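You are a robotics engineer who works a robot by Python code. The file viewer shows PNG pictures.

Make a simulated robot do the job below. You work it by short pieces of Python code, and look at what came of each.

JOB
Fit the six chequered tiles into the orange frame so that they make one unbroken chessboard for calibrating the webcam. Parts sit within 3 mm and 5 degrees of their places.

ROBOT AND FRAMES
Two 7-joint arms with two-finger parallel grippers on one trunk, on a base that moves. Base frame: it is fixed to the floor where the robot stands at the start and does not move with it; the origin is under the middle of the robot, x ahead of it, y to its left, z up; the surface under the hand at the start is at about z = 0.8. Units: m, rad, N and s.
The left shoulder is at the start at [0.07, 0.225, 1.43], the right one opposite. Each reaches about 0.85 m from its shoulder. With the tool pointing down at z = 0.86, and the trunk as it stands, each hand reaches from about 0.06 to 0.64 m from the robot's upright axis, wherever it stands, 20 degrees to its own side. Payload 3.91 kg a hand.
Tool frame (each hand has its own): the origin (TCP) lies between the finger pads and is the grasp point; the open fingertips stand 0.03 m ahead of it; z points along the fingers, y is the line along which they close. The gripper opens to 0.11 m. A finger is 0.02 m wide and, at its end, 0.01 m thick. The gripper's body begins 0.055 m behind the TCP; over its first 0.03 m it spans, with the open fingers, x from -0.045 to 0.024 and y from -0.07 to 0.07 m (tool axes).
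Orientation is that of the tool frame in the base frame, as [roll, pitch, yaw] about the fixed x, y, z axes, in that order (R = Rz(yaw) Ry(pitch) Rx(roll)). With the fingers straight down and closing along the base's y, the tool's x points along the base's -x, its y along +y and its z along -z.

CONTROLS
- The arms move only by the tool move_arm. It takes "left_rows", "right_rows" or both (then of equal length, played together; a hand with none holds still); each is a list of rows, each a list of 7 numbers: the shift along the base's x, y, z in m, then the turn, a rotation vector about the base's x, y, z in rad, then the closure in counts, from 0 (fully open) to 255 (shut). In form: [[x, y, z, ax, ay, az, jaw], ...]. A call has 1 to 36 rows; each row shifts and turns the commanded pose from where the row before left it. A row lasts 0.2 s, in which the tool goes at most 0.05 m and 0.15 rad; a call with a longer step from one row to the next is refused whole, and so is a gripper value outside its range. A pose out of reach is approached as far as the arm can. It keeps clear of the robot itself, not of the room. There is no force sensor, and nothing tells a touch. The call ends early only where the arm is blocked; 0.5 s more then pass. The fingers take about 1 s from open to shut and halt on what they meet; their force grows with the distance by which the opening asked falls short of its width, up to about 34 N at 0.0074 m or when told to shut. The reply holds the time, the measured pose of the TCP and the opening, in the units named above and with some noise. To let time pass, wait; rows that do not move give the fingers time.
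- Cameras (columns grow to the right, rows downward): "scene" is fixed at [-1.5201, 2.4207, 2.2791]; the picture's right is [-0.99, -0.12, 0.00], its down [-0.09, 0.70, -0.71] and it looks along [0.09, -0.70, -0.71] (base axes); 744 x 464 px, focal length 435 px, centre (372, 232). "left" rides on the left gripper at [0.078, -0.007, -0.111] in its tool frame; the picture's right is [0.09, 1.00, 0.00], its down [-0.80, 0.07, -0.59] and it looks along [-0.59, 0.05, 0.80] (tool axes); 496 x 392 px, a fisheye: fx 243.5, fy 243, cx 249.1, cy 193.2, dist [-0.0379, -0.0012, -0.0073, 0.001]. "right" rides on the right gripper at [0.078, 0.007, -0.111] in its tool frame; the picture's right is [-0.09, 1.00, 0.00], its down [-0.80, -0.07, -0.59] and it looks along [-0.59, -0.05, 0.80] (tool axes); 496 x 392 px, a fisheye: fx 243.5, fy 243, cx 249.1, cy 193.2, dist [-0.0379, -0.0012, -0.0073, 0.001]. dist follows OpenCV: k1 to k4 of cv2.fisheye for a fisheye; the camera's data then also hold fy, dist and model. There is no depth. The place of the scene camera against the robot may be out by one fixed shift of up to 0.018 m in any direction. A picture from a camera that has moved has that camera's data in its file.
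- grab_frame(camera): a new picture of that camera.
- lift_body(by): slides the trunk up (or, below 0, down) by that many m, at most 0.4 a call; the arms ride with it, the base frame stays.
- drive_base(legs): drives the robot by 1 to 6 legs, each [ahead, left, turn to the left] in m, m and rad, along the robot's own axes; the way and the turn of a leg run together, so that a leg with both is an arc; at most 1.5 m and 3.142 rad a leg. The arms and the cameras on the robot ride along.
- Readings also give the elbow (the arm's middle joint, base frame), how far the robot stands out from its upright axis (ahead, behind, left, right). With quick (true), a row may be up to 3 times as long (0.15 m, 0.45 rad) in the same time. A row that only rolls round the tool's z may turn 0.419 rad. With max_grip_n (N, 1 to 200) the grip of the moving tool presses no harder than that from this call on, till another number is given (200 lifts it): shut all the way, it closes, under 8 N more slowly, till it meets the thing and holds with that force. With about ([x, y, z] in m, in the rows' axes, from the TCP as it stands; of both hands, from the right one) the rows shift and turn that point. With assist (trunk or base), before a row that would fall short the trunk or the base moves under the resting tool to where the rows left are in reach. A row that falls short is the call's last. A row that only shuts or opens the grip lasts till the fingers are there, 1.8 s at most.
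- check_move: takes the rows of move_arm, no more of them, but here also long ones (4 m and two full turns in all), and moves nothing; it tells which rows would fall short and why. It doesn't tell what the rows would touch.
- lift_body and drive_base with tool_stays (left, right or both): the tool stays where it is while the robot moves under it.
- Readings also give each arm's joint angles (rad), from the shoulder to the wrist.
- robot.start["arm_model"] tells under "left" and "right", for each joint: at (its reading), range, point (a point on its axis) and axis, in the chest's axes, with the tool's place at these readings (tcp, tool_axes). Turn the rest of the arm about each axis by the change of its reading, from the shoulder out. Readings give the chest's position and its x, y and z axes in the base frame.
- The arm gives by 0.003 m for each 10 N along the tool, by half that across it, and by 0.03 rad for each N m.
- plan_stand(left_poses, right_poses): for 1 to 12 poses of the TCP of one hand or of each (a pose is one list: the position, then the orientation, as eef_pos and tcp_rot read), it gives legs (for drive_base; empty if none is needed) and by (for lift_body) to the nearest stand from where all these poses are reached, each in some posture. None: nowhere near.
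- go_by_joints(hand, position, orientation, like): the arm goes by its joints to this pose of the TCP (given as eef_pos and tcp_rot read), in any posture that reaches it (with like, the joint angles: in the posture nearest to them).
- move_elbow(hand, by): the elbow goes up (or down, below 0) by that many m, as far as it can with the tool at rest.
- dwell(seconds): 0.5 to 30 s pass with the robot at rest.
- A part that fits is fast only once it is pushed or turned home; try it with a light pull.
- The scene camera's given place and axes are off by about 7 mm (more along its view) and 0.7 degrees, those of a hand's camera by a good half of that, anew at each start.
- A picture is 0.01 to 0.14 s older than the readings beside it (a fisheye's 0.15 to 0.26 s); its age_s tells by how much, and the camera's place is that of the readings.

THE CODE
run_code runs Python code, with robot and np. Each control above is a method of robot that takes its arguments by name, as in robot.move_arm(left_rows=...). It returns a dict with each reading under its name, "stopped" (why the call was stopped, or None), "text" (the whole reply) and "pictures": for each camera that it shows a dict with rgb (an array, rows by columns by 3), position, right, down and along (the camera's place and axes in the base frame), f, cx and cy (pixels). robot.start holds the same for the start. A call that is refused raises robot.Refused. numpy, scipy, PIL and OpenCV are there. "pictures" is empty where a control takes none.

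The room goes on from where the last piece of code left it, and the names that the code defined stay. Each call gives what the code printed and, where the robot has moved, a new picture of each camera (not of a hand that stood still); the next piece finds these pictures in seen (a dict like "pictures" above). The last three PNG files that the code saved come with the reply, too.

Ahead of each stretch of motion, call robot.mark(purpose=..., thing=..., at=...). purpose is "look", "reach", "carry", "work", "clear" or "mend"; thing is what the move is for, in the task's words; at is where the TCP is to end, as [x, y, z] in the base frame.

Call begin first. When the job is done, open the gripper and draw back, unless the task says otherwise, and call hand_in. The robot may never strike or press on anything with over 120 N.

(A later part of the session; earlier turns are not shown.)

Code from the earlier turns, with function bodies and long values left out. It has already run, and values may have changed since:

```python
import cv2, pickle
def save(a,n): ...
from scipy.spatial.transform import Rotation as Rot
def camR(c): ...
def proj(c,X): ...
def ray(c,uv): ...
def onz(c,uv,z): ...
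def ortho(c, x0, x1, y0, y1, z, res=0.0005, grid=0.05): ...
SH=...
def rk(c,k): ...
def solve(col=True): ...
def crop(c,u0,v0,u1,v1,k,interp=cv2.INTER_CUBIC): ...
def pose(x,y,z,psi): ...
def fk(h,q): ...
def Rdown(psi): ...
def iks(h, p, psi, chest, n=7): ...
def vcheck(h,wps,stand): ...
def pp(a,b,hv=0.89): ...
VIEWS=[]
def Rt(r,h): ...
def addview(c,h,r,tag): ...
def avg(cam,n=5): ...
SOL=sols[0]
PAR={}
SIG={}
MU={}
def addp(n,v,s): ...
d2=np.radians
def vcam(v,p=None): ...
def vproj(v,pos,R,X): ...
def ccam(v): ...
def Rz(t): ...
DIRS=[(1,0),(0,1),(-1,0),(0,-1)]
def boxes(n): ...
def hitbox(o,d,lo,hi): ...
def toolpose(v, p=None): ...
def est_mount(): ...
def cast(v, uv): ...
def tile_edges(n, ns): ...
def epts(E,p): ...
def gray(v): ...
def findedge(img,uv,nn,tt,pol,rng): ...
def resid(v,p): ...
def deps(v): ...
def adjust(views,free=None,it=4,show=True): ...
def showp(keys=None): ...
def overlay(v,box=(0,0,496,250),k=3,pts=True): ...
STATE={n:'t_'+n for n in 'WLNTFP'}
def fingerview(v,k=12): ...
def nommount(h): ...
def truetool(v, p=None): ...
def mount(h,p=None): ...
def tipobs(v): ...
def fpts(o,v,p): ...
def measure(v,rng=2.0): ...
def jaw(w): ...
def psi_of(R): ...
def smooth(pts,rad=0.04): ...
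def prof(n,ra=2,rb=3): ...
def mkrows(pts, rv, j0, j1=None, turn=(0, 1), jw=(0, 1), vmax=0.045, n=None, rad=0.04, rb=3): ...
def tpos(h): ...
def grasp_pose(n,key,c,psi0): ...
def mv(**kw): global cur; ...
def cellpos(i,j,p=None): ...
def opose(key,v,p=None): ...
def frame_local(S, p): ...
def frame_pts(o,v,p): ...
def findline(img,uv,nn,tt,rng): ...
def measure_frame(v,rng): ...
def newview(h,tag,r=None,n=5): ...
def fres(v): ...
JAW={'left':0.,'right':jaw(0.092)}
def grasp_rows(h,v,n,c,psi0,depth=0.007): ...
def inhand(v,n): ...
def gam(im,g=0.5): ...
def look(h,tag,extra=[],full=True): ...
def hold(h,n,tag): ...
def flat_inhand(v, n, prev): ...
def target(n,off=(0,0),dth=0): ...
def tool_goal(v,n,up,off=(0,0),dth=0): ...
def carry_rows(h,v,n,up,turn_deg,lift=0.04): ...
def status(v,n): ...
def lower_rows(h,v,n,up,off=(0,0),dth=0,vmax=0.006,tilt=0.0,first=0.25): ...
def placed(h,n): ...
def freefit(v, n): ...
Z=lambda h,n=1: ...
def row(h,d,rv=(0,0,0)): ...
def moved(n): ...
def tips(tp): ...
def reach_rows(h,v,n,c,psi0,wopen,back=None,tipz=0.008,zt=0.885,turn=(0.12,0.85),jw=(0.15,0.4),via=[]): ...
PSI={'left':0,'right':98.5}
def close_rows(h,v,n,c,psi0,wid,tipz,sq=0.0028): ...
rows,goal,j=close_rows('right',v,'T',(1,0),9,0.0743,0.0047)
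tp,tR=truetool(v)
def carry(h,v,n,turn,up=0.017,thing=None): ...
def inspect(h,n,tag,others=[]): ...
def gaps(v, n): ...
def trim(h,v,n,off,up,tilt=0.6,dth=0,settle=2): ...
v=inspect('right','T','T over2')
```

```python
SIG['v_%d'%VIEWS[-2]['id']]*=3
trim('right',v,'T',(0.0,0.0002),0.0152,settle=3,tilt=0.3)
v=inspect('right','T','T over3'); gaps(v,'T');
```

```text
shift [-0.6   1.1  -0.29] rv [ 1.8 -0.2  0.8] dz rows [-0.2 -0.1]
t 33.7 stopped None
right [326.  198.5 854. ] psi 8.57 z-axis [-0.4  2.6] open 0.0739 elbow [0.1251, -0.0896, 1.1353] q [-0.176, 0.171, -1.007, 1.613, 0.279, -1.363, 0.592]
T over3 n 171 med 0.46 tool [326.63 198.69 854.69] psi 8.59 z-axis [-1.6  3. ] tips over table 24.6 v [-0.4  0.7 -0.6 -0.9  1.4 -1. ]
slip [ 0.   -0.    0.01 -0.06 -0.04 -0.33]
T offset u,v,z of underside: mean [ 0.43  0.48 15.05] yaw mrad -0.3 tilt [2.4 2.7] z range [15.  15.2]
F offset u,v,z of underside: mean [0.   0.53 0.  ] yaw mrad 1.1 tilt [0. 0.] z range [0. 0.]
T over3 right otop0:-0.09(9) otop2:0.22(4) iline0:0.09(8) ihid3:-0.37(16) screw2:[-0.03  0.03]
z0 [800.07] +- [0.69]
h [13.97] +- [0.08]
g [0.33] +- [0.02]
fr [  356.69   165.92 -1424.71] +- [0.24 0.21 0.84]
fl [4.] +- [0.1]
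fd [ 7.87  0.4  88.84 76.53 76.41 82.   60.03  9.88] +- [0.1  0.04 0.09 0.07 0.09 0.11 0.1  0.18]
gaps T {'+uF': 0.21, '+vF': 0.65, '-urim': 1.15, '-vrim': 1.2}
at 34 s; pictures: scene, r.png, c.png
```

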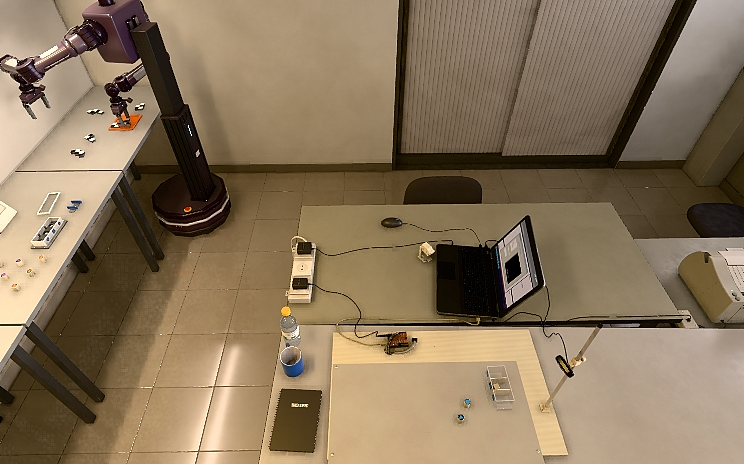

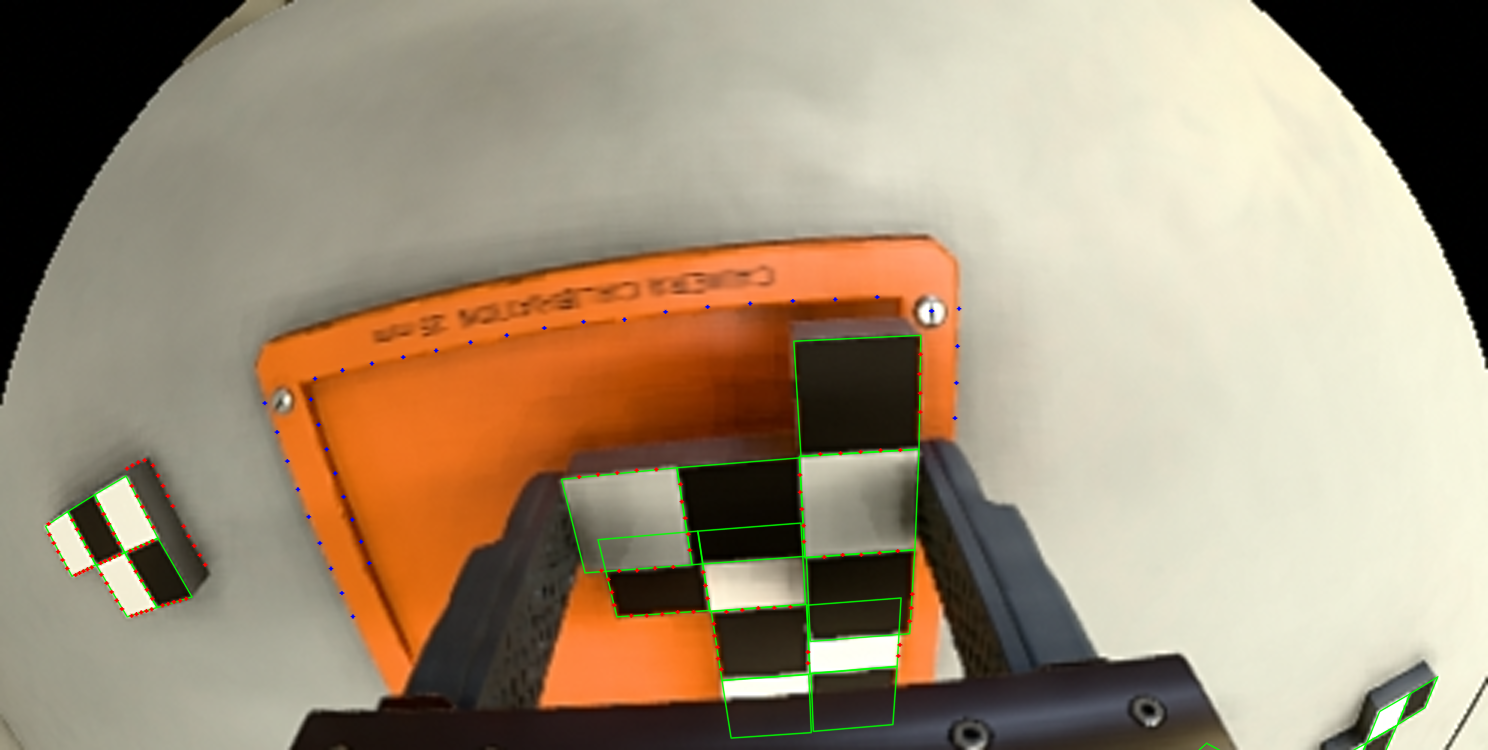

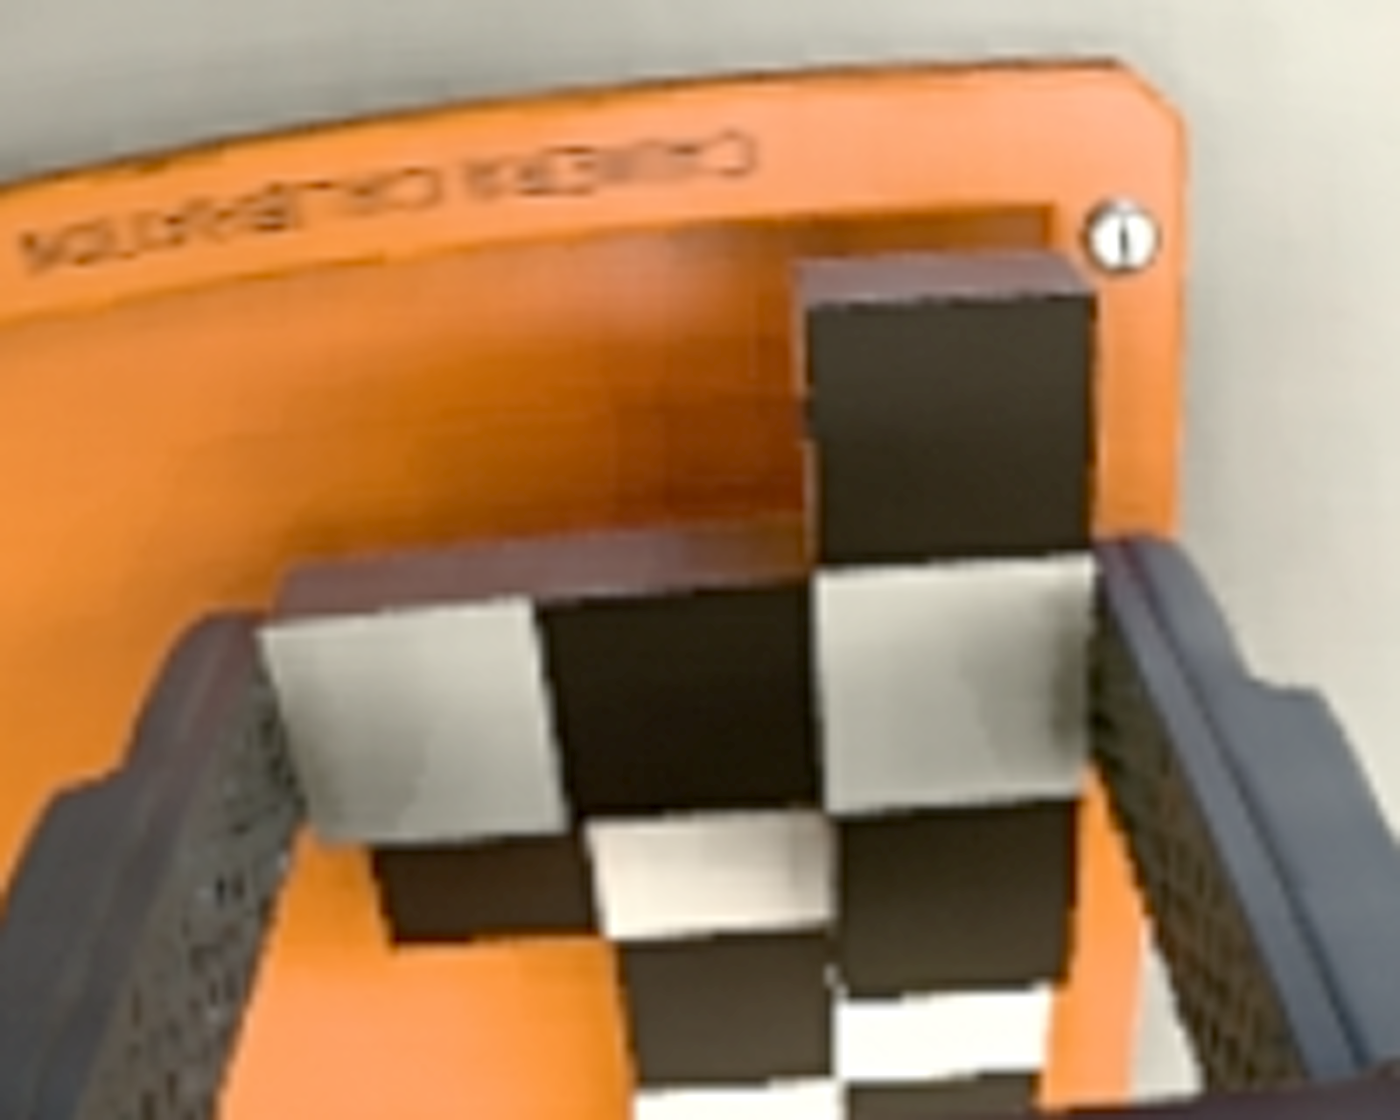

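```python
for k_,val in (('h',0.014),('fl',0.004)): MU[k_][:]=val; SIG[k_][:]=0.00002
MU['fd'][0]=0.008; SIG['fd'][0]=0.00003
goal=trim('right',v,'T',(-0.0003,0.0),0.0055,settle=3,tilt=0.0)
v=inspect('right','T','T low'); gaps(v,'T');
```

```text
shift [-0.58  0.66 -9.55] rv [-0.  -0.   0.3] dz rows [-2.5 -5.3 -1.8]
t 35.0 stopped None
right [325.5 199.  844.8] psi 8.57 z-axis [-0.4  2.6] open 0.0739 elbow [0.1263, -0.0866, 1.1366] q [-0.176, 0.159, -1.0, 1.578, 0.272, -1.337, 0.59]
T low n 177 med 0.43 tool [326.32 199.43 845.42] psi 8.57 z-axis [-2.1  2.2] tips over table 15.3 v [ 0.9 -0.  -1.8 -0.6  1.   1.1]
slip [ 0.   -0.01  0.01 -0.26 -0.07 -0.39]
T offset u,v,z of underside: mean [-0.31  0.4   5.64] yaw mrad -0.5 tilt [1.5 3.8] z range [5.6 5.8]
F offset u,v,z of underside: mean [-0.01  0.6   0.  ] yaw mrad 0.7 tilt [0. 0.] z range [0. 0.]
T low right otop0:-0.02(9) otop2:0.11(3) iline0:0.15(8) ihid3:-0.36(13) screw2:[ 0.05 -0.28]
z0 [800.08] +- [0.68]
h [14.01] +- [0.02]
g [0.32] +- [0.02]
fr [  356.6    165.93 -1424.6 ] +- [0.23 0.2  0.82]
fl [4.01] +- [0.02]
fd [ 7.98  0.41 88.83 76.54 76.4  81.99 59.97  9.96] +- [0.03 0.04 0.08 0.07 0.08 0.1  0.09 0.16]
gaps T {'+uF': 0.94, '+vF': 0.8, '-urim': 0.4, '-vrim': 1.14}
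at 35 s; pictures: scene, right, r.png, c.png
```

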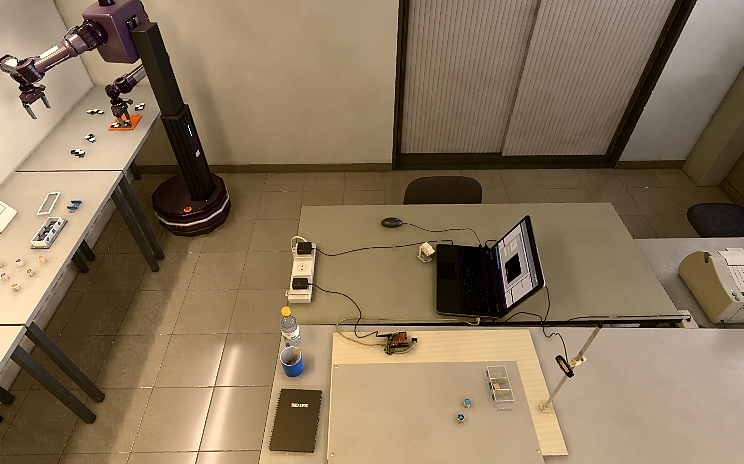

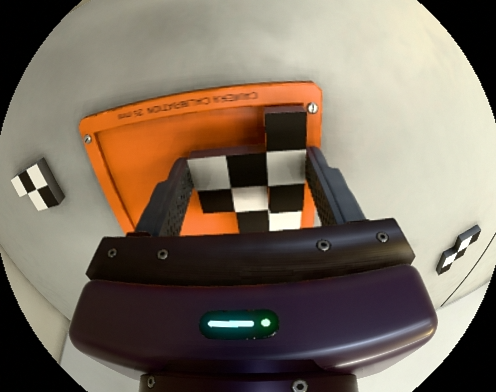

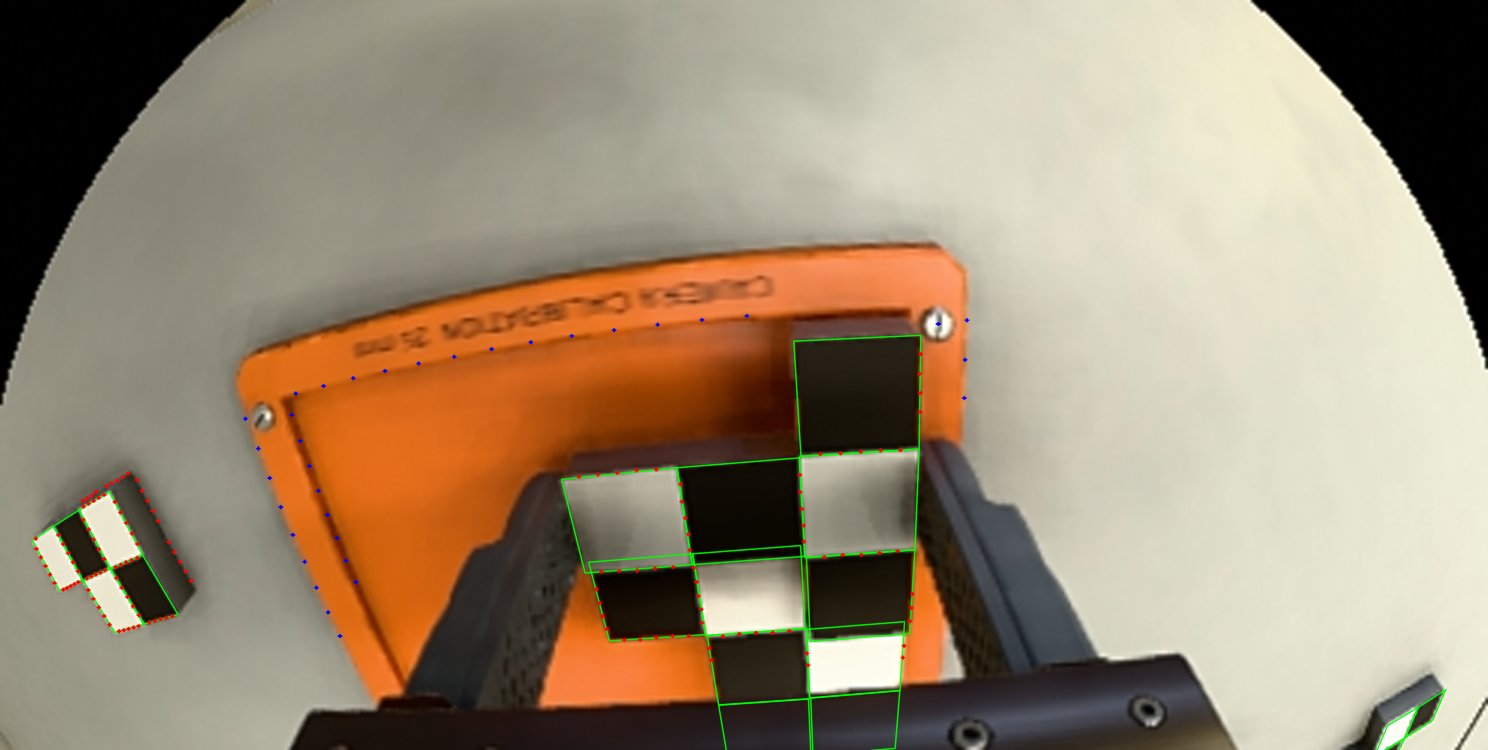

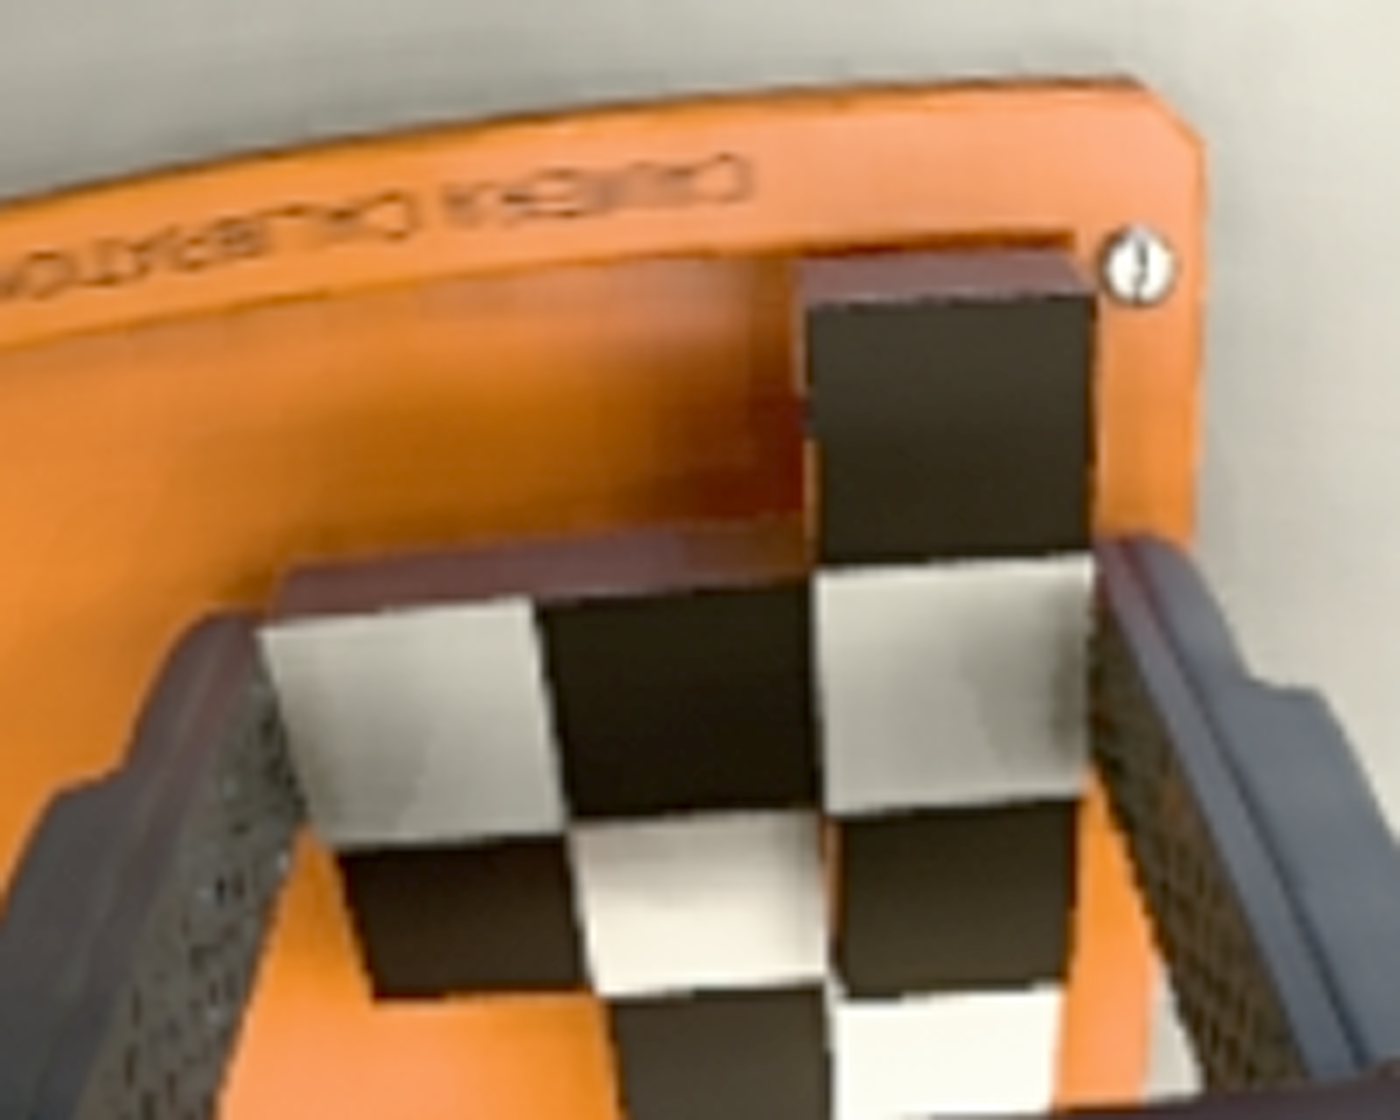

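```python
def release(h,n,w,tag):
    JAW[h]=round(jaw(w)); tp=truetool(VIEWS[-1])[0]
    robot.mark(purpose='clear',thing=n+'-shaped chequered tile',at=[float(x) for x in tp])
    mv(**{h+'_rows':Z(h,3)}); placed(h,n)
    v=look(h,tag,['f_'+n]); freefit(v,n)
    for m,k in STATE.items():
        if k[0]=='f' and m!='B': status(v,m)
    gaps(v,n); fres(v); save(overlay(v),'r.png'); save(gam(crop(v,150,70,350,230,7),0.7),'c.png'); return v
def under(v,n):
    t,Ro=opose(v['objs'][n],v); return (t[2]+(Ro[2,:2]@np.mean(list(SH[n]),0))*0.025-target(n)[0][2])
goal=trim('right',v,'T',(-0.00015,0.0004),0.0010,settle=2,tilt=0.0)
v=inspect('right','T','T in'); gaps(v,'T')
if under(v,'T')<0.002: v=release('right','T',0.084,'T set')
```

```text
shift [ 0.02 -0.16 -4.64] rv [-0.  -0.   0.5] dz rows [-2.7 -1.9]
t 35.9 stopped None
right [326.6 199.2 838.8] psi 8.57 z-axis [-0.4  2.6] open 0.0739 elbow [0.1266, -0.085, 1.1332] q [-0.18, 0.154, -0.995, 1.564, 0.269, -1.323, 0.588]
T in n 177 med 0.42 tool [325.99 198.76 840.8 ] psi 8.52 z-axis [-2.3  2.8] tips over table 10.7 v [-0.8 -0.5 -0.2 -1.2  0.2 -0.4]
slip [ 0.   -0.   -0.01 -0.2  -0.21 -0.25]
T offset u,v,z of underside: mean [ 0.32 -0.12  1.04] yaw mrad -1.3 tilt [1.8 4. ] z range [1.  1.2]
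F offset u,v,z of underside: mean [-0.01  0.66  0.  ] yaw mrad 0.3 tilt [0. 0.] z range [0. 0.]
T in right otop0:-0.04(9) otop2:0.11(3) iline0:0.20(5) itop0:-0.06(4) ibot0:-0.11(4) ihid3:-0.24(13) screw2:[-0.1  -0.19]
z0 [800.11] +- [0.67]
h [14.01] +- [0.02]
g [0.32] +- [0.02]
fr [  356.65   165.95 -1424.82] +- [0.23 0.19 0.81]
fl [4.01] +- [0.02]
fd [ 7.97  0.42 88.84 76.55 76.41 82.03 59.93 10.01] +- [0.03 0.03 0.08 0.07 0.08 0.09 0.09 0.15]
gaps T {'+uF': 0.26, '+vF': 1.37, '-urim': 1.01, '-vrim': 0.63}
t 37.1 stopped None
right [326.2 199.6 838.7] psi 8.63 z-axis [2.4 4. ] open 0.0839 elbow [0.1279, -0.0857, 1.1358] q [-0.176, 0.159, -1.005, 1.564, 0.276, -1.318, 0.593]
T set n 180 med 0.40 tool [325.56 199.15 840.79] psi 8.57 z-axis [5. 3.] tips over table 10.6 v [-0.   0.6 -0.2 -0.1 -0.2  0.2]
free: T offset u,v,z of underside: mean [-0.39 -0.13 -0.07] yaw mrad -1.2 tilt [-3.6  0.7] z range [-0.1  0.1]
T offset u,v,z of underside: mean [-0.43 -0.17  0.  ] yaw mrad -0.1 tilt [0. 0.] z range [0. 0.]
F offset u,v,z of underside: mean [-0.01  0.7   0.  ] yaw mrad 0.0 tilt [0. 0.] z range [0. 0.]
gaps T {'+uF': 1.05, '+vF': 1.5, '-urim': 0.32, '-vrim': 0.58}
T set right otop0:-0.07(8) otop2:0.08(3) iline0:0.19(3) itop0:0.03(4) ibot0:-0.00(4) ihid3:-0.14(13) screw2:[-0.07 -0.1 ]
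at 37 s; pictures: scene, right, r.png, c.png
```

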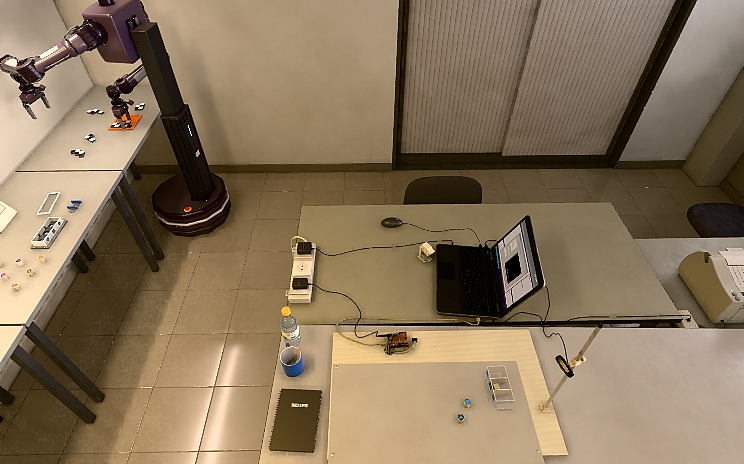

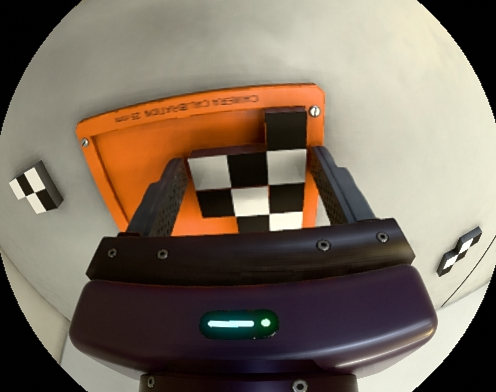

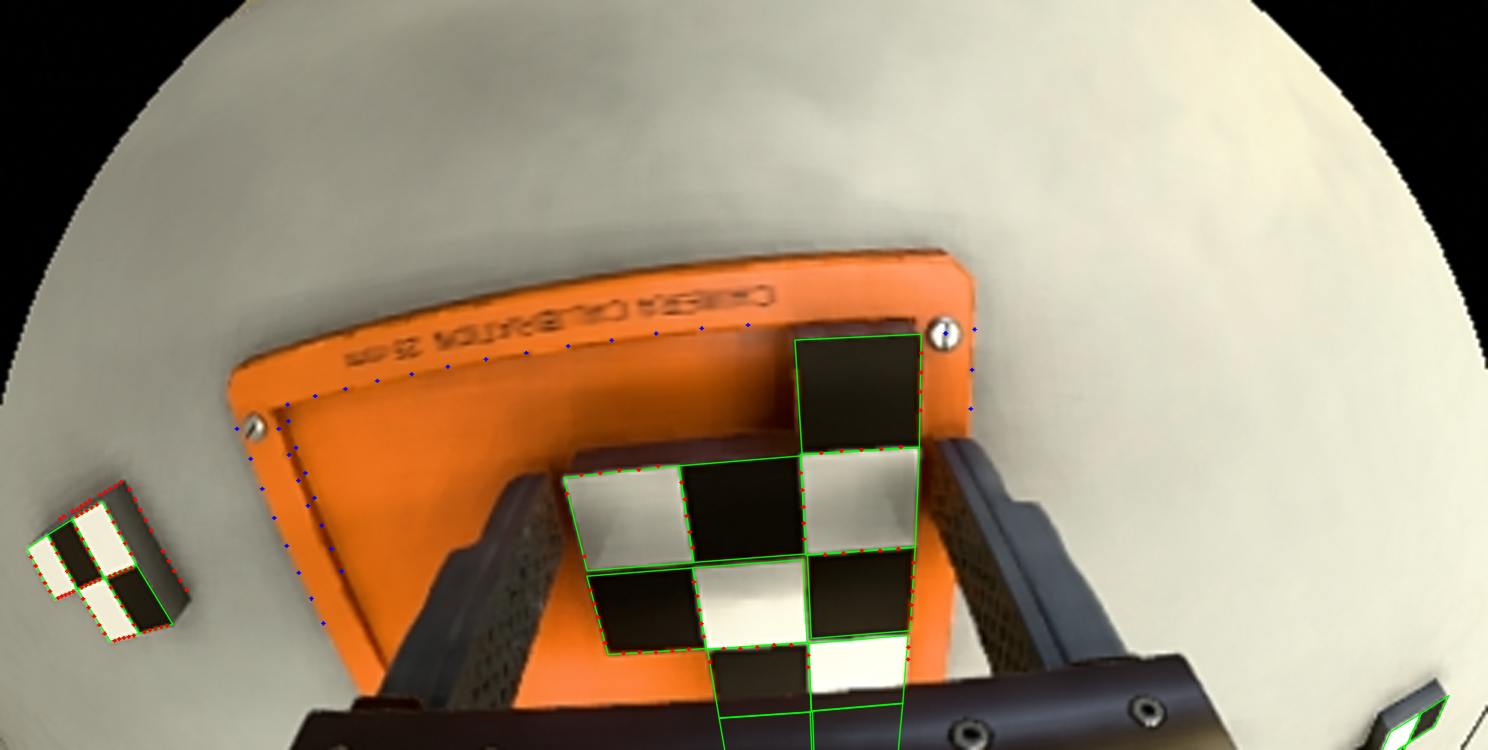

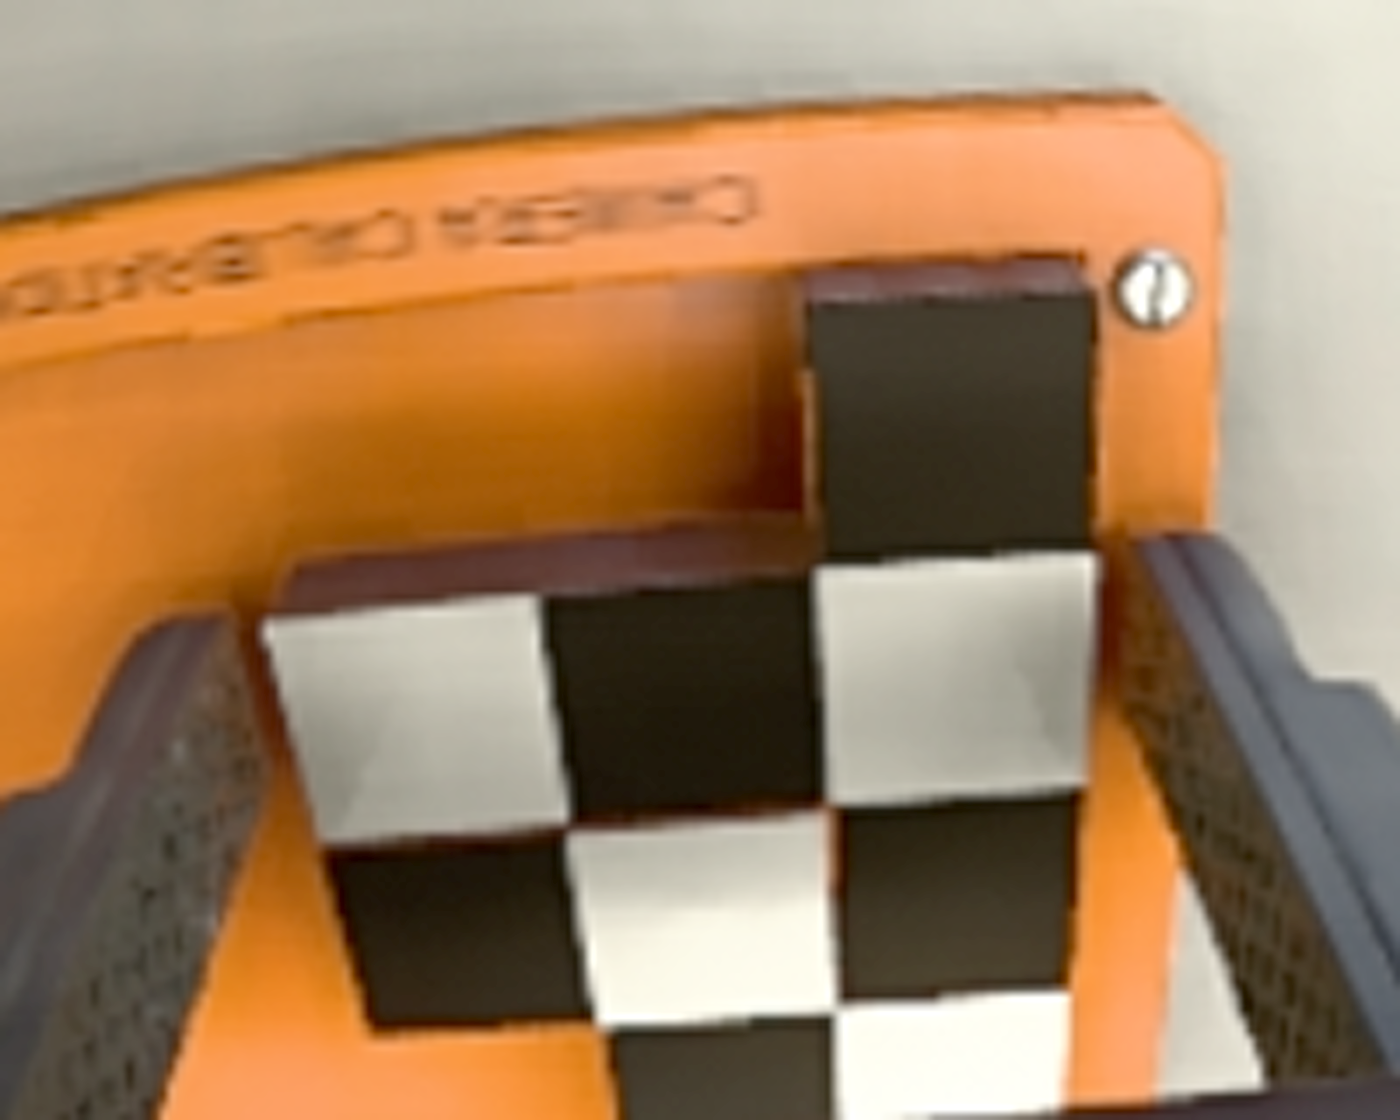

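```python
# the picture right after the nudge gets its own pose of F
w=[x for x in VIEWS if x['tag']=='F nudged'][0]; addp('f_Fn',PAR['f_F_'],[.01,.01,.2]); w['objs']['F']='f_Fn'; measure(w,1.5); adjust(VIEWS,it=2,show=False); status(v,'F'); status(v,'T')
vR=v; vL=VIEWS[3]
def padrows(a,b):
    n=max(len(a),len(b)); return a+[[0,0,0,0,0,0,a[-1][6]]]*(n-len(a)), b+[[0,0,0,0,0,0,b[-1][6]]]*(n-len(b))
_,rR,gR,psR,jR=reach_rows('right',vR,'P',(0,0.5),104,0.066,tipz=0.008,zt=0.885,jw=(0.25,0.5))
_,rL,gL,psL,jL=reach_rows('left',vL,'W',(1.5,1.06),23,0.066,tipz=0.022,zt=0.90,turn=(0,0.8),jw=(0,0.7))
rR,rL=padrows(rR,rL); print(np.cumsum(np.array(rR)[:,:3],0)*1000); print(np.cumsum(np.array(rL)[:,:3],0)*1000)
print(robot.check_move(right_rows=rR,left_rows=rL)['text'])
pw=cellpos(3.06,2.5); ex=[[0,0,-0.018,0,0,0,jL],[0,0,0.04,0,0,0,jL]]+[[(pw[0]-gL[0])/2,(pw[1]-gL[1])/2,0,0,0,d2(-105.4)/2,jL]]*2+[[0,0,-0.036,0,0,0,jL]]
a_,b_=padrows(rR,rL+ex); print(len(rL),robot.check_move(right_rows=a_,left_rows=b_)['text'])
pp_=cellpos(5,3.5)
for tr in (-186,174):
    ex=[[0,0,0.04,0,0,0,jR]]+[[(pp_[0]-gR[0])/3,(pp_[1]-gR[1])/3,0,0,0,d2(tr)/3,jR]]*3+[[0,0,-0.04,0,0,0,jR]]
    a_,b_=padrows(rR+ex,rL); print(tr,robot.check_move(right_rows=a_,left_rows=b_)['text'])
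```

```text
F offset u,v,z of underside: mean [0.04 1.17 0.  ] yaw mrad -0.9 tilt [0. 0.] z range [0. 0.]
T offset u,v,z of underside: mean [-0.44  0.16  0.  ] yaw mrad -1.1 tilt [0. 0.] z range [0. 0.]
right goal [354.974  -3.79  838.02 ] psi 105.0 turn 96.4 rows 18
left goal [454.936 522.139 852.02 ] psi 23.6 turn 23.6 rows 9
[[   0.       0.       6.335]
 [   0.       0.      21.721]
 [   1.033   -7.174   37.554]
 [   3.442  -23.912   43.449]
 [   6.018  -41.802   44.105]
 [   8.597  -59.718   44.105]
 [  11.176  -77.634   44.105]
 [  13.755  -95.549   44.105]
 [  16.335 -113.465   44.105]
 [  18.914 -131.381   44.105]
 [  21.493 -149.297   44.105]
 [  24.072 -167.213   44.105]
 [  26.631 -184.984   42.249]
 [  28.748 -199.69    32.692]
 [  29.219 -202.963   17.489]
 [  29.219 -202.963    6.176]
 [  29.219 -202.963   -0.612]
 [  29.219 -202.963   -2.874]
 [  29.219 -202.963   -2.874]]
[[ -10.261    4.145   -9.827]
 [ -35.179   14.212  -33.693]
 [ -64.495   26.055  -61.77 ]
 [ -93.811   37.898  -89.847]
 [-123.127   49.742 -117.925]
 [-145.319   58.707 -145.844]
 [-150.811   60.925 -171.275]
 [-150.811   60.925 -187.132]
 [-150.811   60.925 -192.418]
 [-150.811   60.925 -192.418]
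 [-150.811   60.925 -192.418]
 [-150.811   60.925 -192.418]
 [-150.811   60.925 -192.418]
 [-150.811   60.925 -192.418]
 [-150.811   60.925 -192.418]
 [-150.811   60.925 -192.418]
 [-150.811   60.925 -192.418]
 [-150.811   60.925 -192.418]
 [-150.811   60.925 -192.418]]
every row is in reach
19 every row is in reach
-186 every row is in reach
174 every row is in reach
at 37 s; pictures: scene
```

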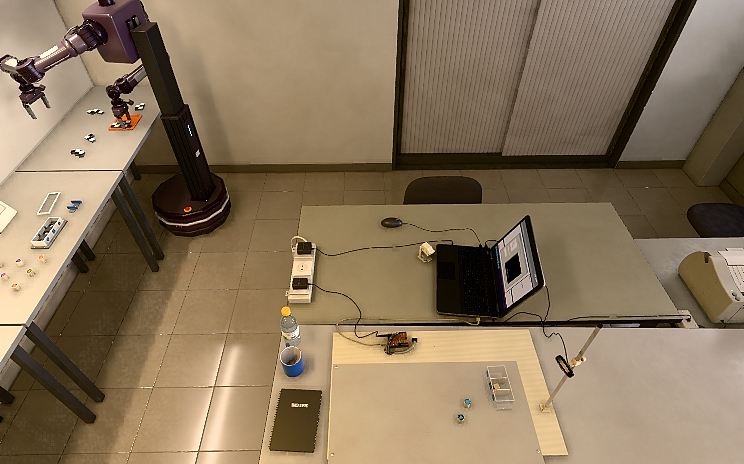

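```python
import copy
def test(v,keep,ns='FT'):
    sv={k:x.copy() for k,x in PAR.items()}; w=dict(v); w['obs']=[o for o in v['obs'] if (o['kind']=='tile' and o['n'] in keep) or (o['kind']=='frame' and o['nm'] in keep)]
    adjust([w],free=['v_%d'%v['id']]+[v['objs'][n] for n in ns],show=False); print(keep,np.round(PAR['v_%d'%v['id']]*1000,1))
    for n in ns: status(w,n)
    for k in sv: PAR[k][:]=sv[k]
test(v,['F','T','otop','iline','itop','ibot','ihid','screw']); test(v,['F','T','otop','iline','itop','ibot','screw']); test(v,['F','T','P','otop','iline','itop','ibot'])
ov=ortho(ccam(v),0.265,0.345,0.06,0.26,PAR['z0'][0]+0.008,0.00014,0)
def drawloc(im,pts,x1,y1,res,col):
    W_=np.c_[pts,np.zeros(len(pts))]@Rz(PAR['fr'][2]).T+np.r_[PAR['fr'][:2],0]
    for q in W_: cv2.circle(im,(int(round((y1-q[1])/res)),int(round((x1-q[0])/res))),1,col,-1)
fd=PAR['fd']; t_=np.linspace(-1,1,25)
for a_,b_ in ((0.075+fd[1],0.0625+fd[1]),(fd[2],fd[4])):
    drawloc(ov,np.r_[np.c_[t_*a_,-b_+0*t_],np.c_[a_+0*t_,t_*b_],np.c_[-a_+0*t_,t_*b_]],0.345,0.26,0.00014,(0,0,255))
drawloc(ov,np.array([[fd[5],-fd[6]],[-fd[5],-fd[6]]]),0.345,0.26,0.00014,(0,0,255))
save(ov,'c.png'); save(crop(v,255,75,335,135,18),'d.png')
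```

```text
['F', 'T', 'otop', 'iline', 'itop', 'ibot', 'ihid', 'screw'] [ 0.2  0.6 -0.1  0.5 -0.1 -0. ]
F offset u,v,z of underside: mean [0.08 1.14 0.  ] yaw mrad -3.1 tilt [0. 0.] z range [0. 0.]
T offset u,v,z of underside: mean [-0.42  0.14  0.  ] yaw mrad -0.8 tilt [0. 0.] z range [0. 0.]
['F', 'T', 'otop', 'iline', 'itop', 'ibot', 'screw'] [ 0.1  0.5 -0.1  0.5 -0.1 -0. ]
F offset u,v,z of underside: mean [0.08 1.03 0.  ] yaw mrad -3.1 tilt [0. 0.] z range [0. 0.]
T offset u,v,z of underside: mean [-0.42  0.02  0.  ] yaw mrad -0.8 tilt [0. 0.] z range [0. 0.]
['F', 'T', 'P', 'otop', 'iline', 'itop', 'ibot'] [-0.   0.6 -0.2  0.3 -0.4  0.3]
F offset u,v,z of underside: mean [0.04 1.02 0.  ] yaw mrad -2.7 tilt [0. 0.] z range [0. 0.]
T offset u,v,z of underside: mean [-0.44 -0.    0.  ] yaw mrad -0.4 tilt [0. 0.] z range [0. 0.]
at 37 s; pictures: c.png, d.png
```

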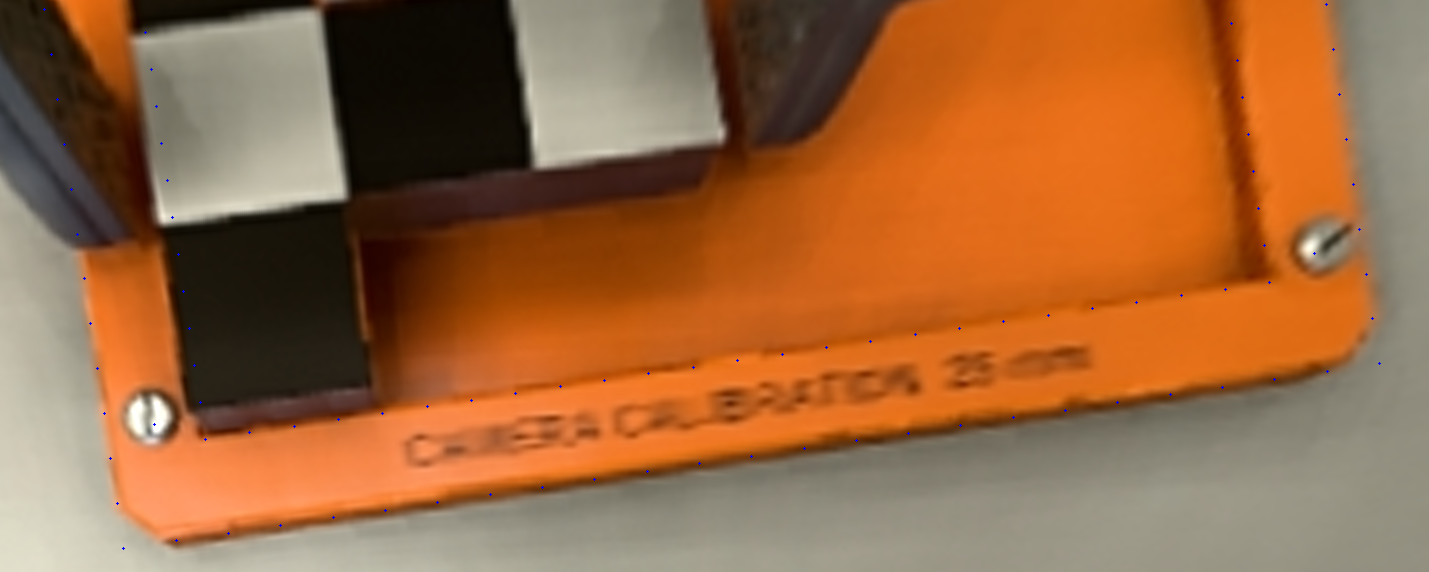

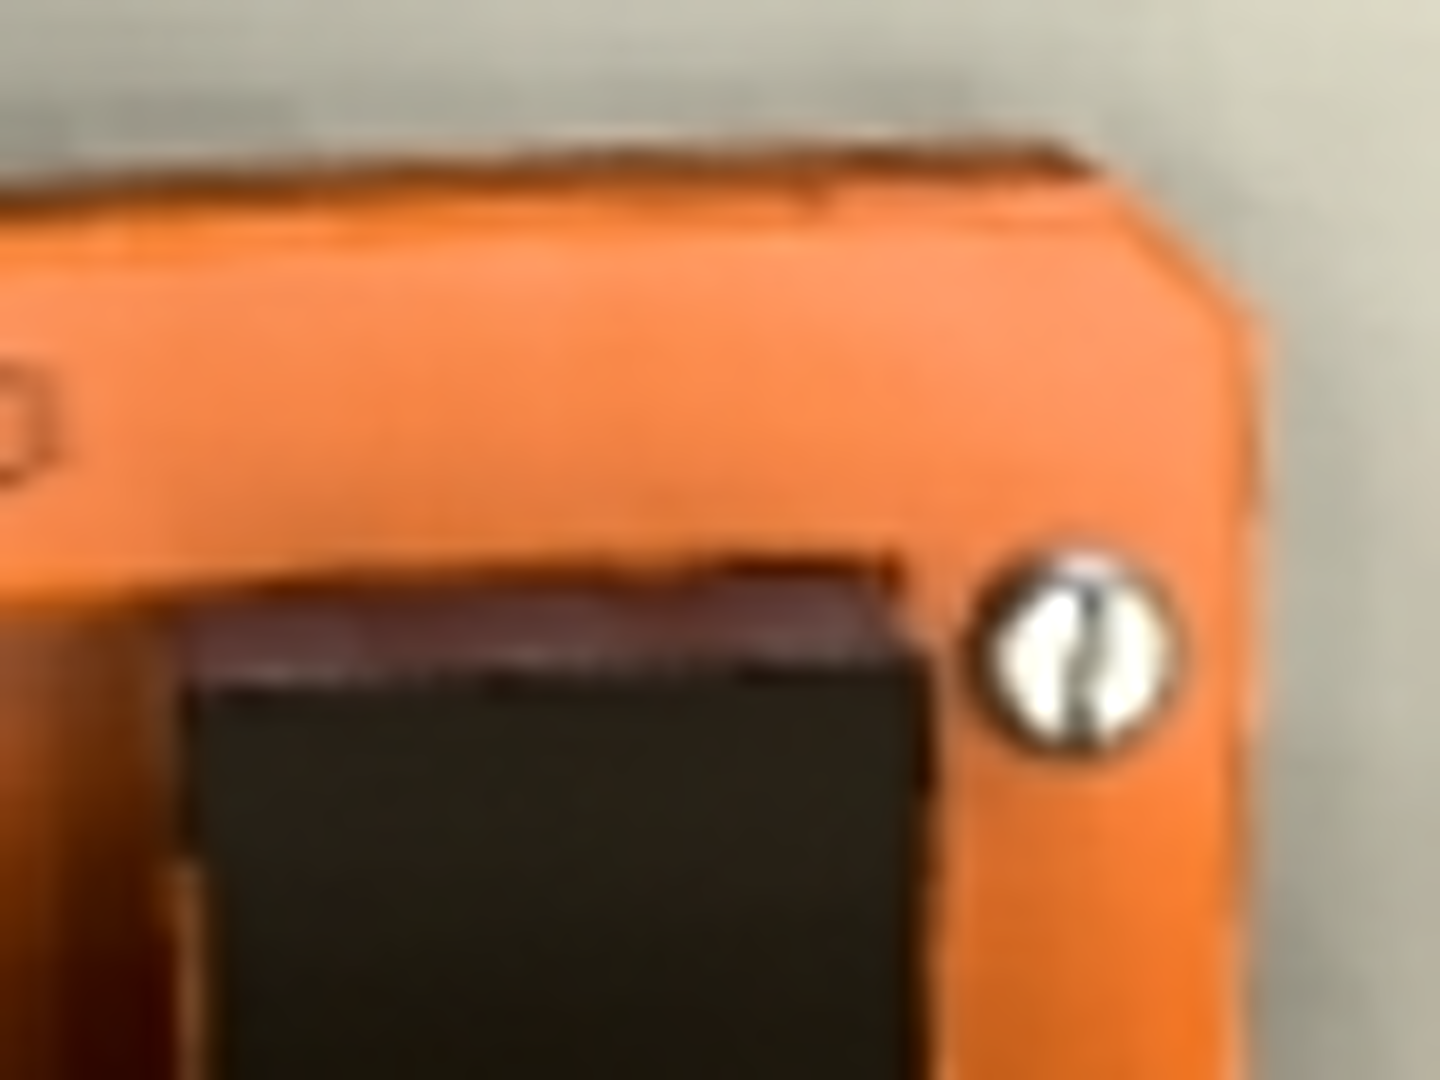

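```python
_,rR,gR,psR,jR=reach_rows('right',vR,'P',(0,0.5),104,0.066,tipz=0.008,zt=0.885,jw=(0.25,0.5))
tp,tR=truetool(vL); rL=mkrows([tp,np.r_[gL[:2],0.90],gL],[0,0,d2(psL-psi_of(tR))],0,jL,turn=(0,0.8),jw=(0,0.7),n=16,rad=0.035,rb=4)
rR,rL=padrows(rR,rL)
chk=robot.check_move(right_rows=rR,left_rows=rL)['text']; print(chk); assert 'every' in chk
robot.mark(purpose='reach',thing='W-shaped chequered tile (left hand) and P-shaped chequered tile (right hand)',at=[float(gL[0]),float(gL[1]),0.835])
mv(right_rows=rR,left_rows=rL); JAW.update(left=jL,right=jR); PSI.update(left=psL,right=psR)
vR=look('right','P around'); inhand(vR,'P')
v=look('left','W hover'); inhand(v,'W'); showp(['z0','m_left','m_right','b_left','t_W','t_L'])
save(overlay(vR),'r.png'); save(overlay(v),'l.png')
```

```text
right goal [354.974  -3.79  838.02 ] psi 105.0 turn 96.4 rows 18
every row is in reach
t 41.7 stopped None
left [453.6 519.7 853.8] psi 23.81 z-axis [-7.2 -6. ] open 0.0661 elbow [0.2851, 0.6488, 1.3151] q [0.806, 1.066, -1.655, 1.517, -0.777, -0.297, 2.327]
right [354.3  -4.4 837.7] psi 105.00 z-axis [-2.1  1.5] open 0.0658 elbow [0.0925, -0.188, 1.1714] q [-0.354, 0.482, -0.424, 1.758, -0.651, -1.138, -0.646]
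P around n 135 med 0.58 tool [355.39  -4.14 838.17] psi 105.01 z-axis [-3.3  4.2] tips over table 8.1 v [ 0.3 -0.1 -0.4  0.3  1.8  1. ]
P in tool: origin [-0.32 12.82 24.12] normal [   -4.9     2.1 -1000. ] yaw 0.06 | world [342.85  -7.05 814.08] normal [0. 0.] yaw -75.04
W hover n 158 med 0.57 tool [453.66 519.72 853.52] psi 23.88 z-axis [-5.1 -6.1] tips over table 23.5 v [ 0.4 -0.7  0.1  0.1  0.5 -0.7]
W in tool: origin [23.95 39.8  39.55] normal [    7.1    -3.5 -1000. ] yaw -89.68 | world [415.45 546.18 814.01] normal [0. 0.] yaw -66.44
z0 [800.03] +- [0.65]
m_left [ 1.31  4.5   0.37 -2.98 -1.37  3.48] +- [0.19 0.36 0.65 1.1  0.84 0.85]
m_right [ 1.03 -0.31  0.15  0.7   2.08  5.28] +- [0.15 0.33 0.59 0.47 0.53 0.58]
b_left [ 0.45  0.41  0.17 -0.18 -0.23] +- [0.02 0.03 0.04 0.03 0.03]
t_W [  415.45   546.18 -1159.61] +- [0.35 0.27 1.19]
t_L [  443.62   391.34 -2015.68] +- [0.28 0.22 1.32]
at 42 s; pictures: scene, right, left, r.png, l.png
```

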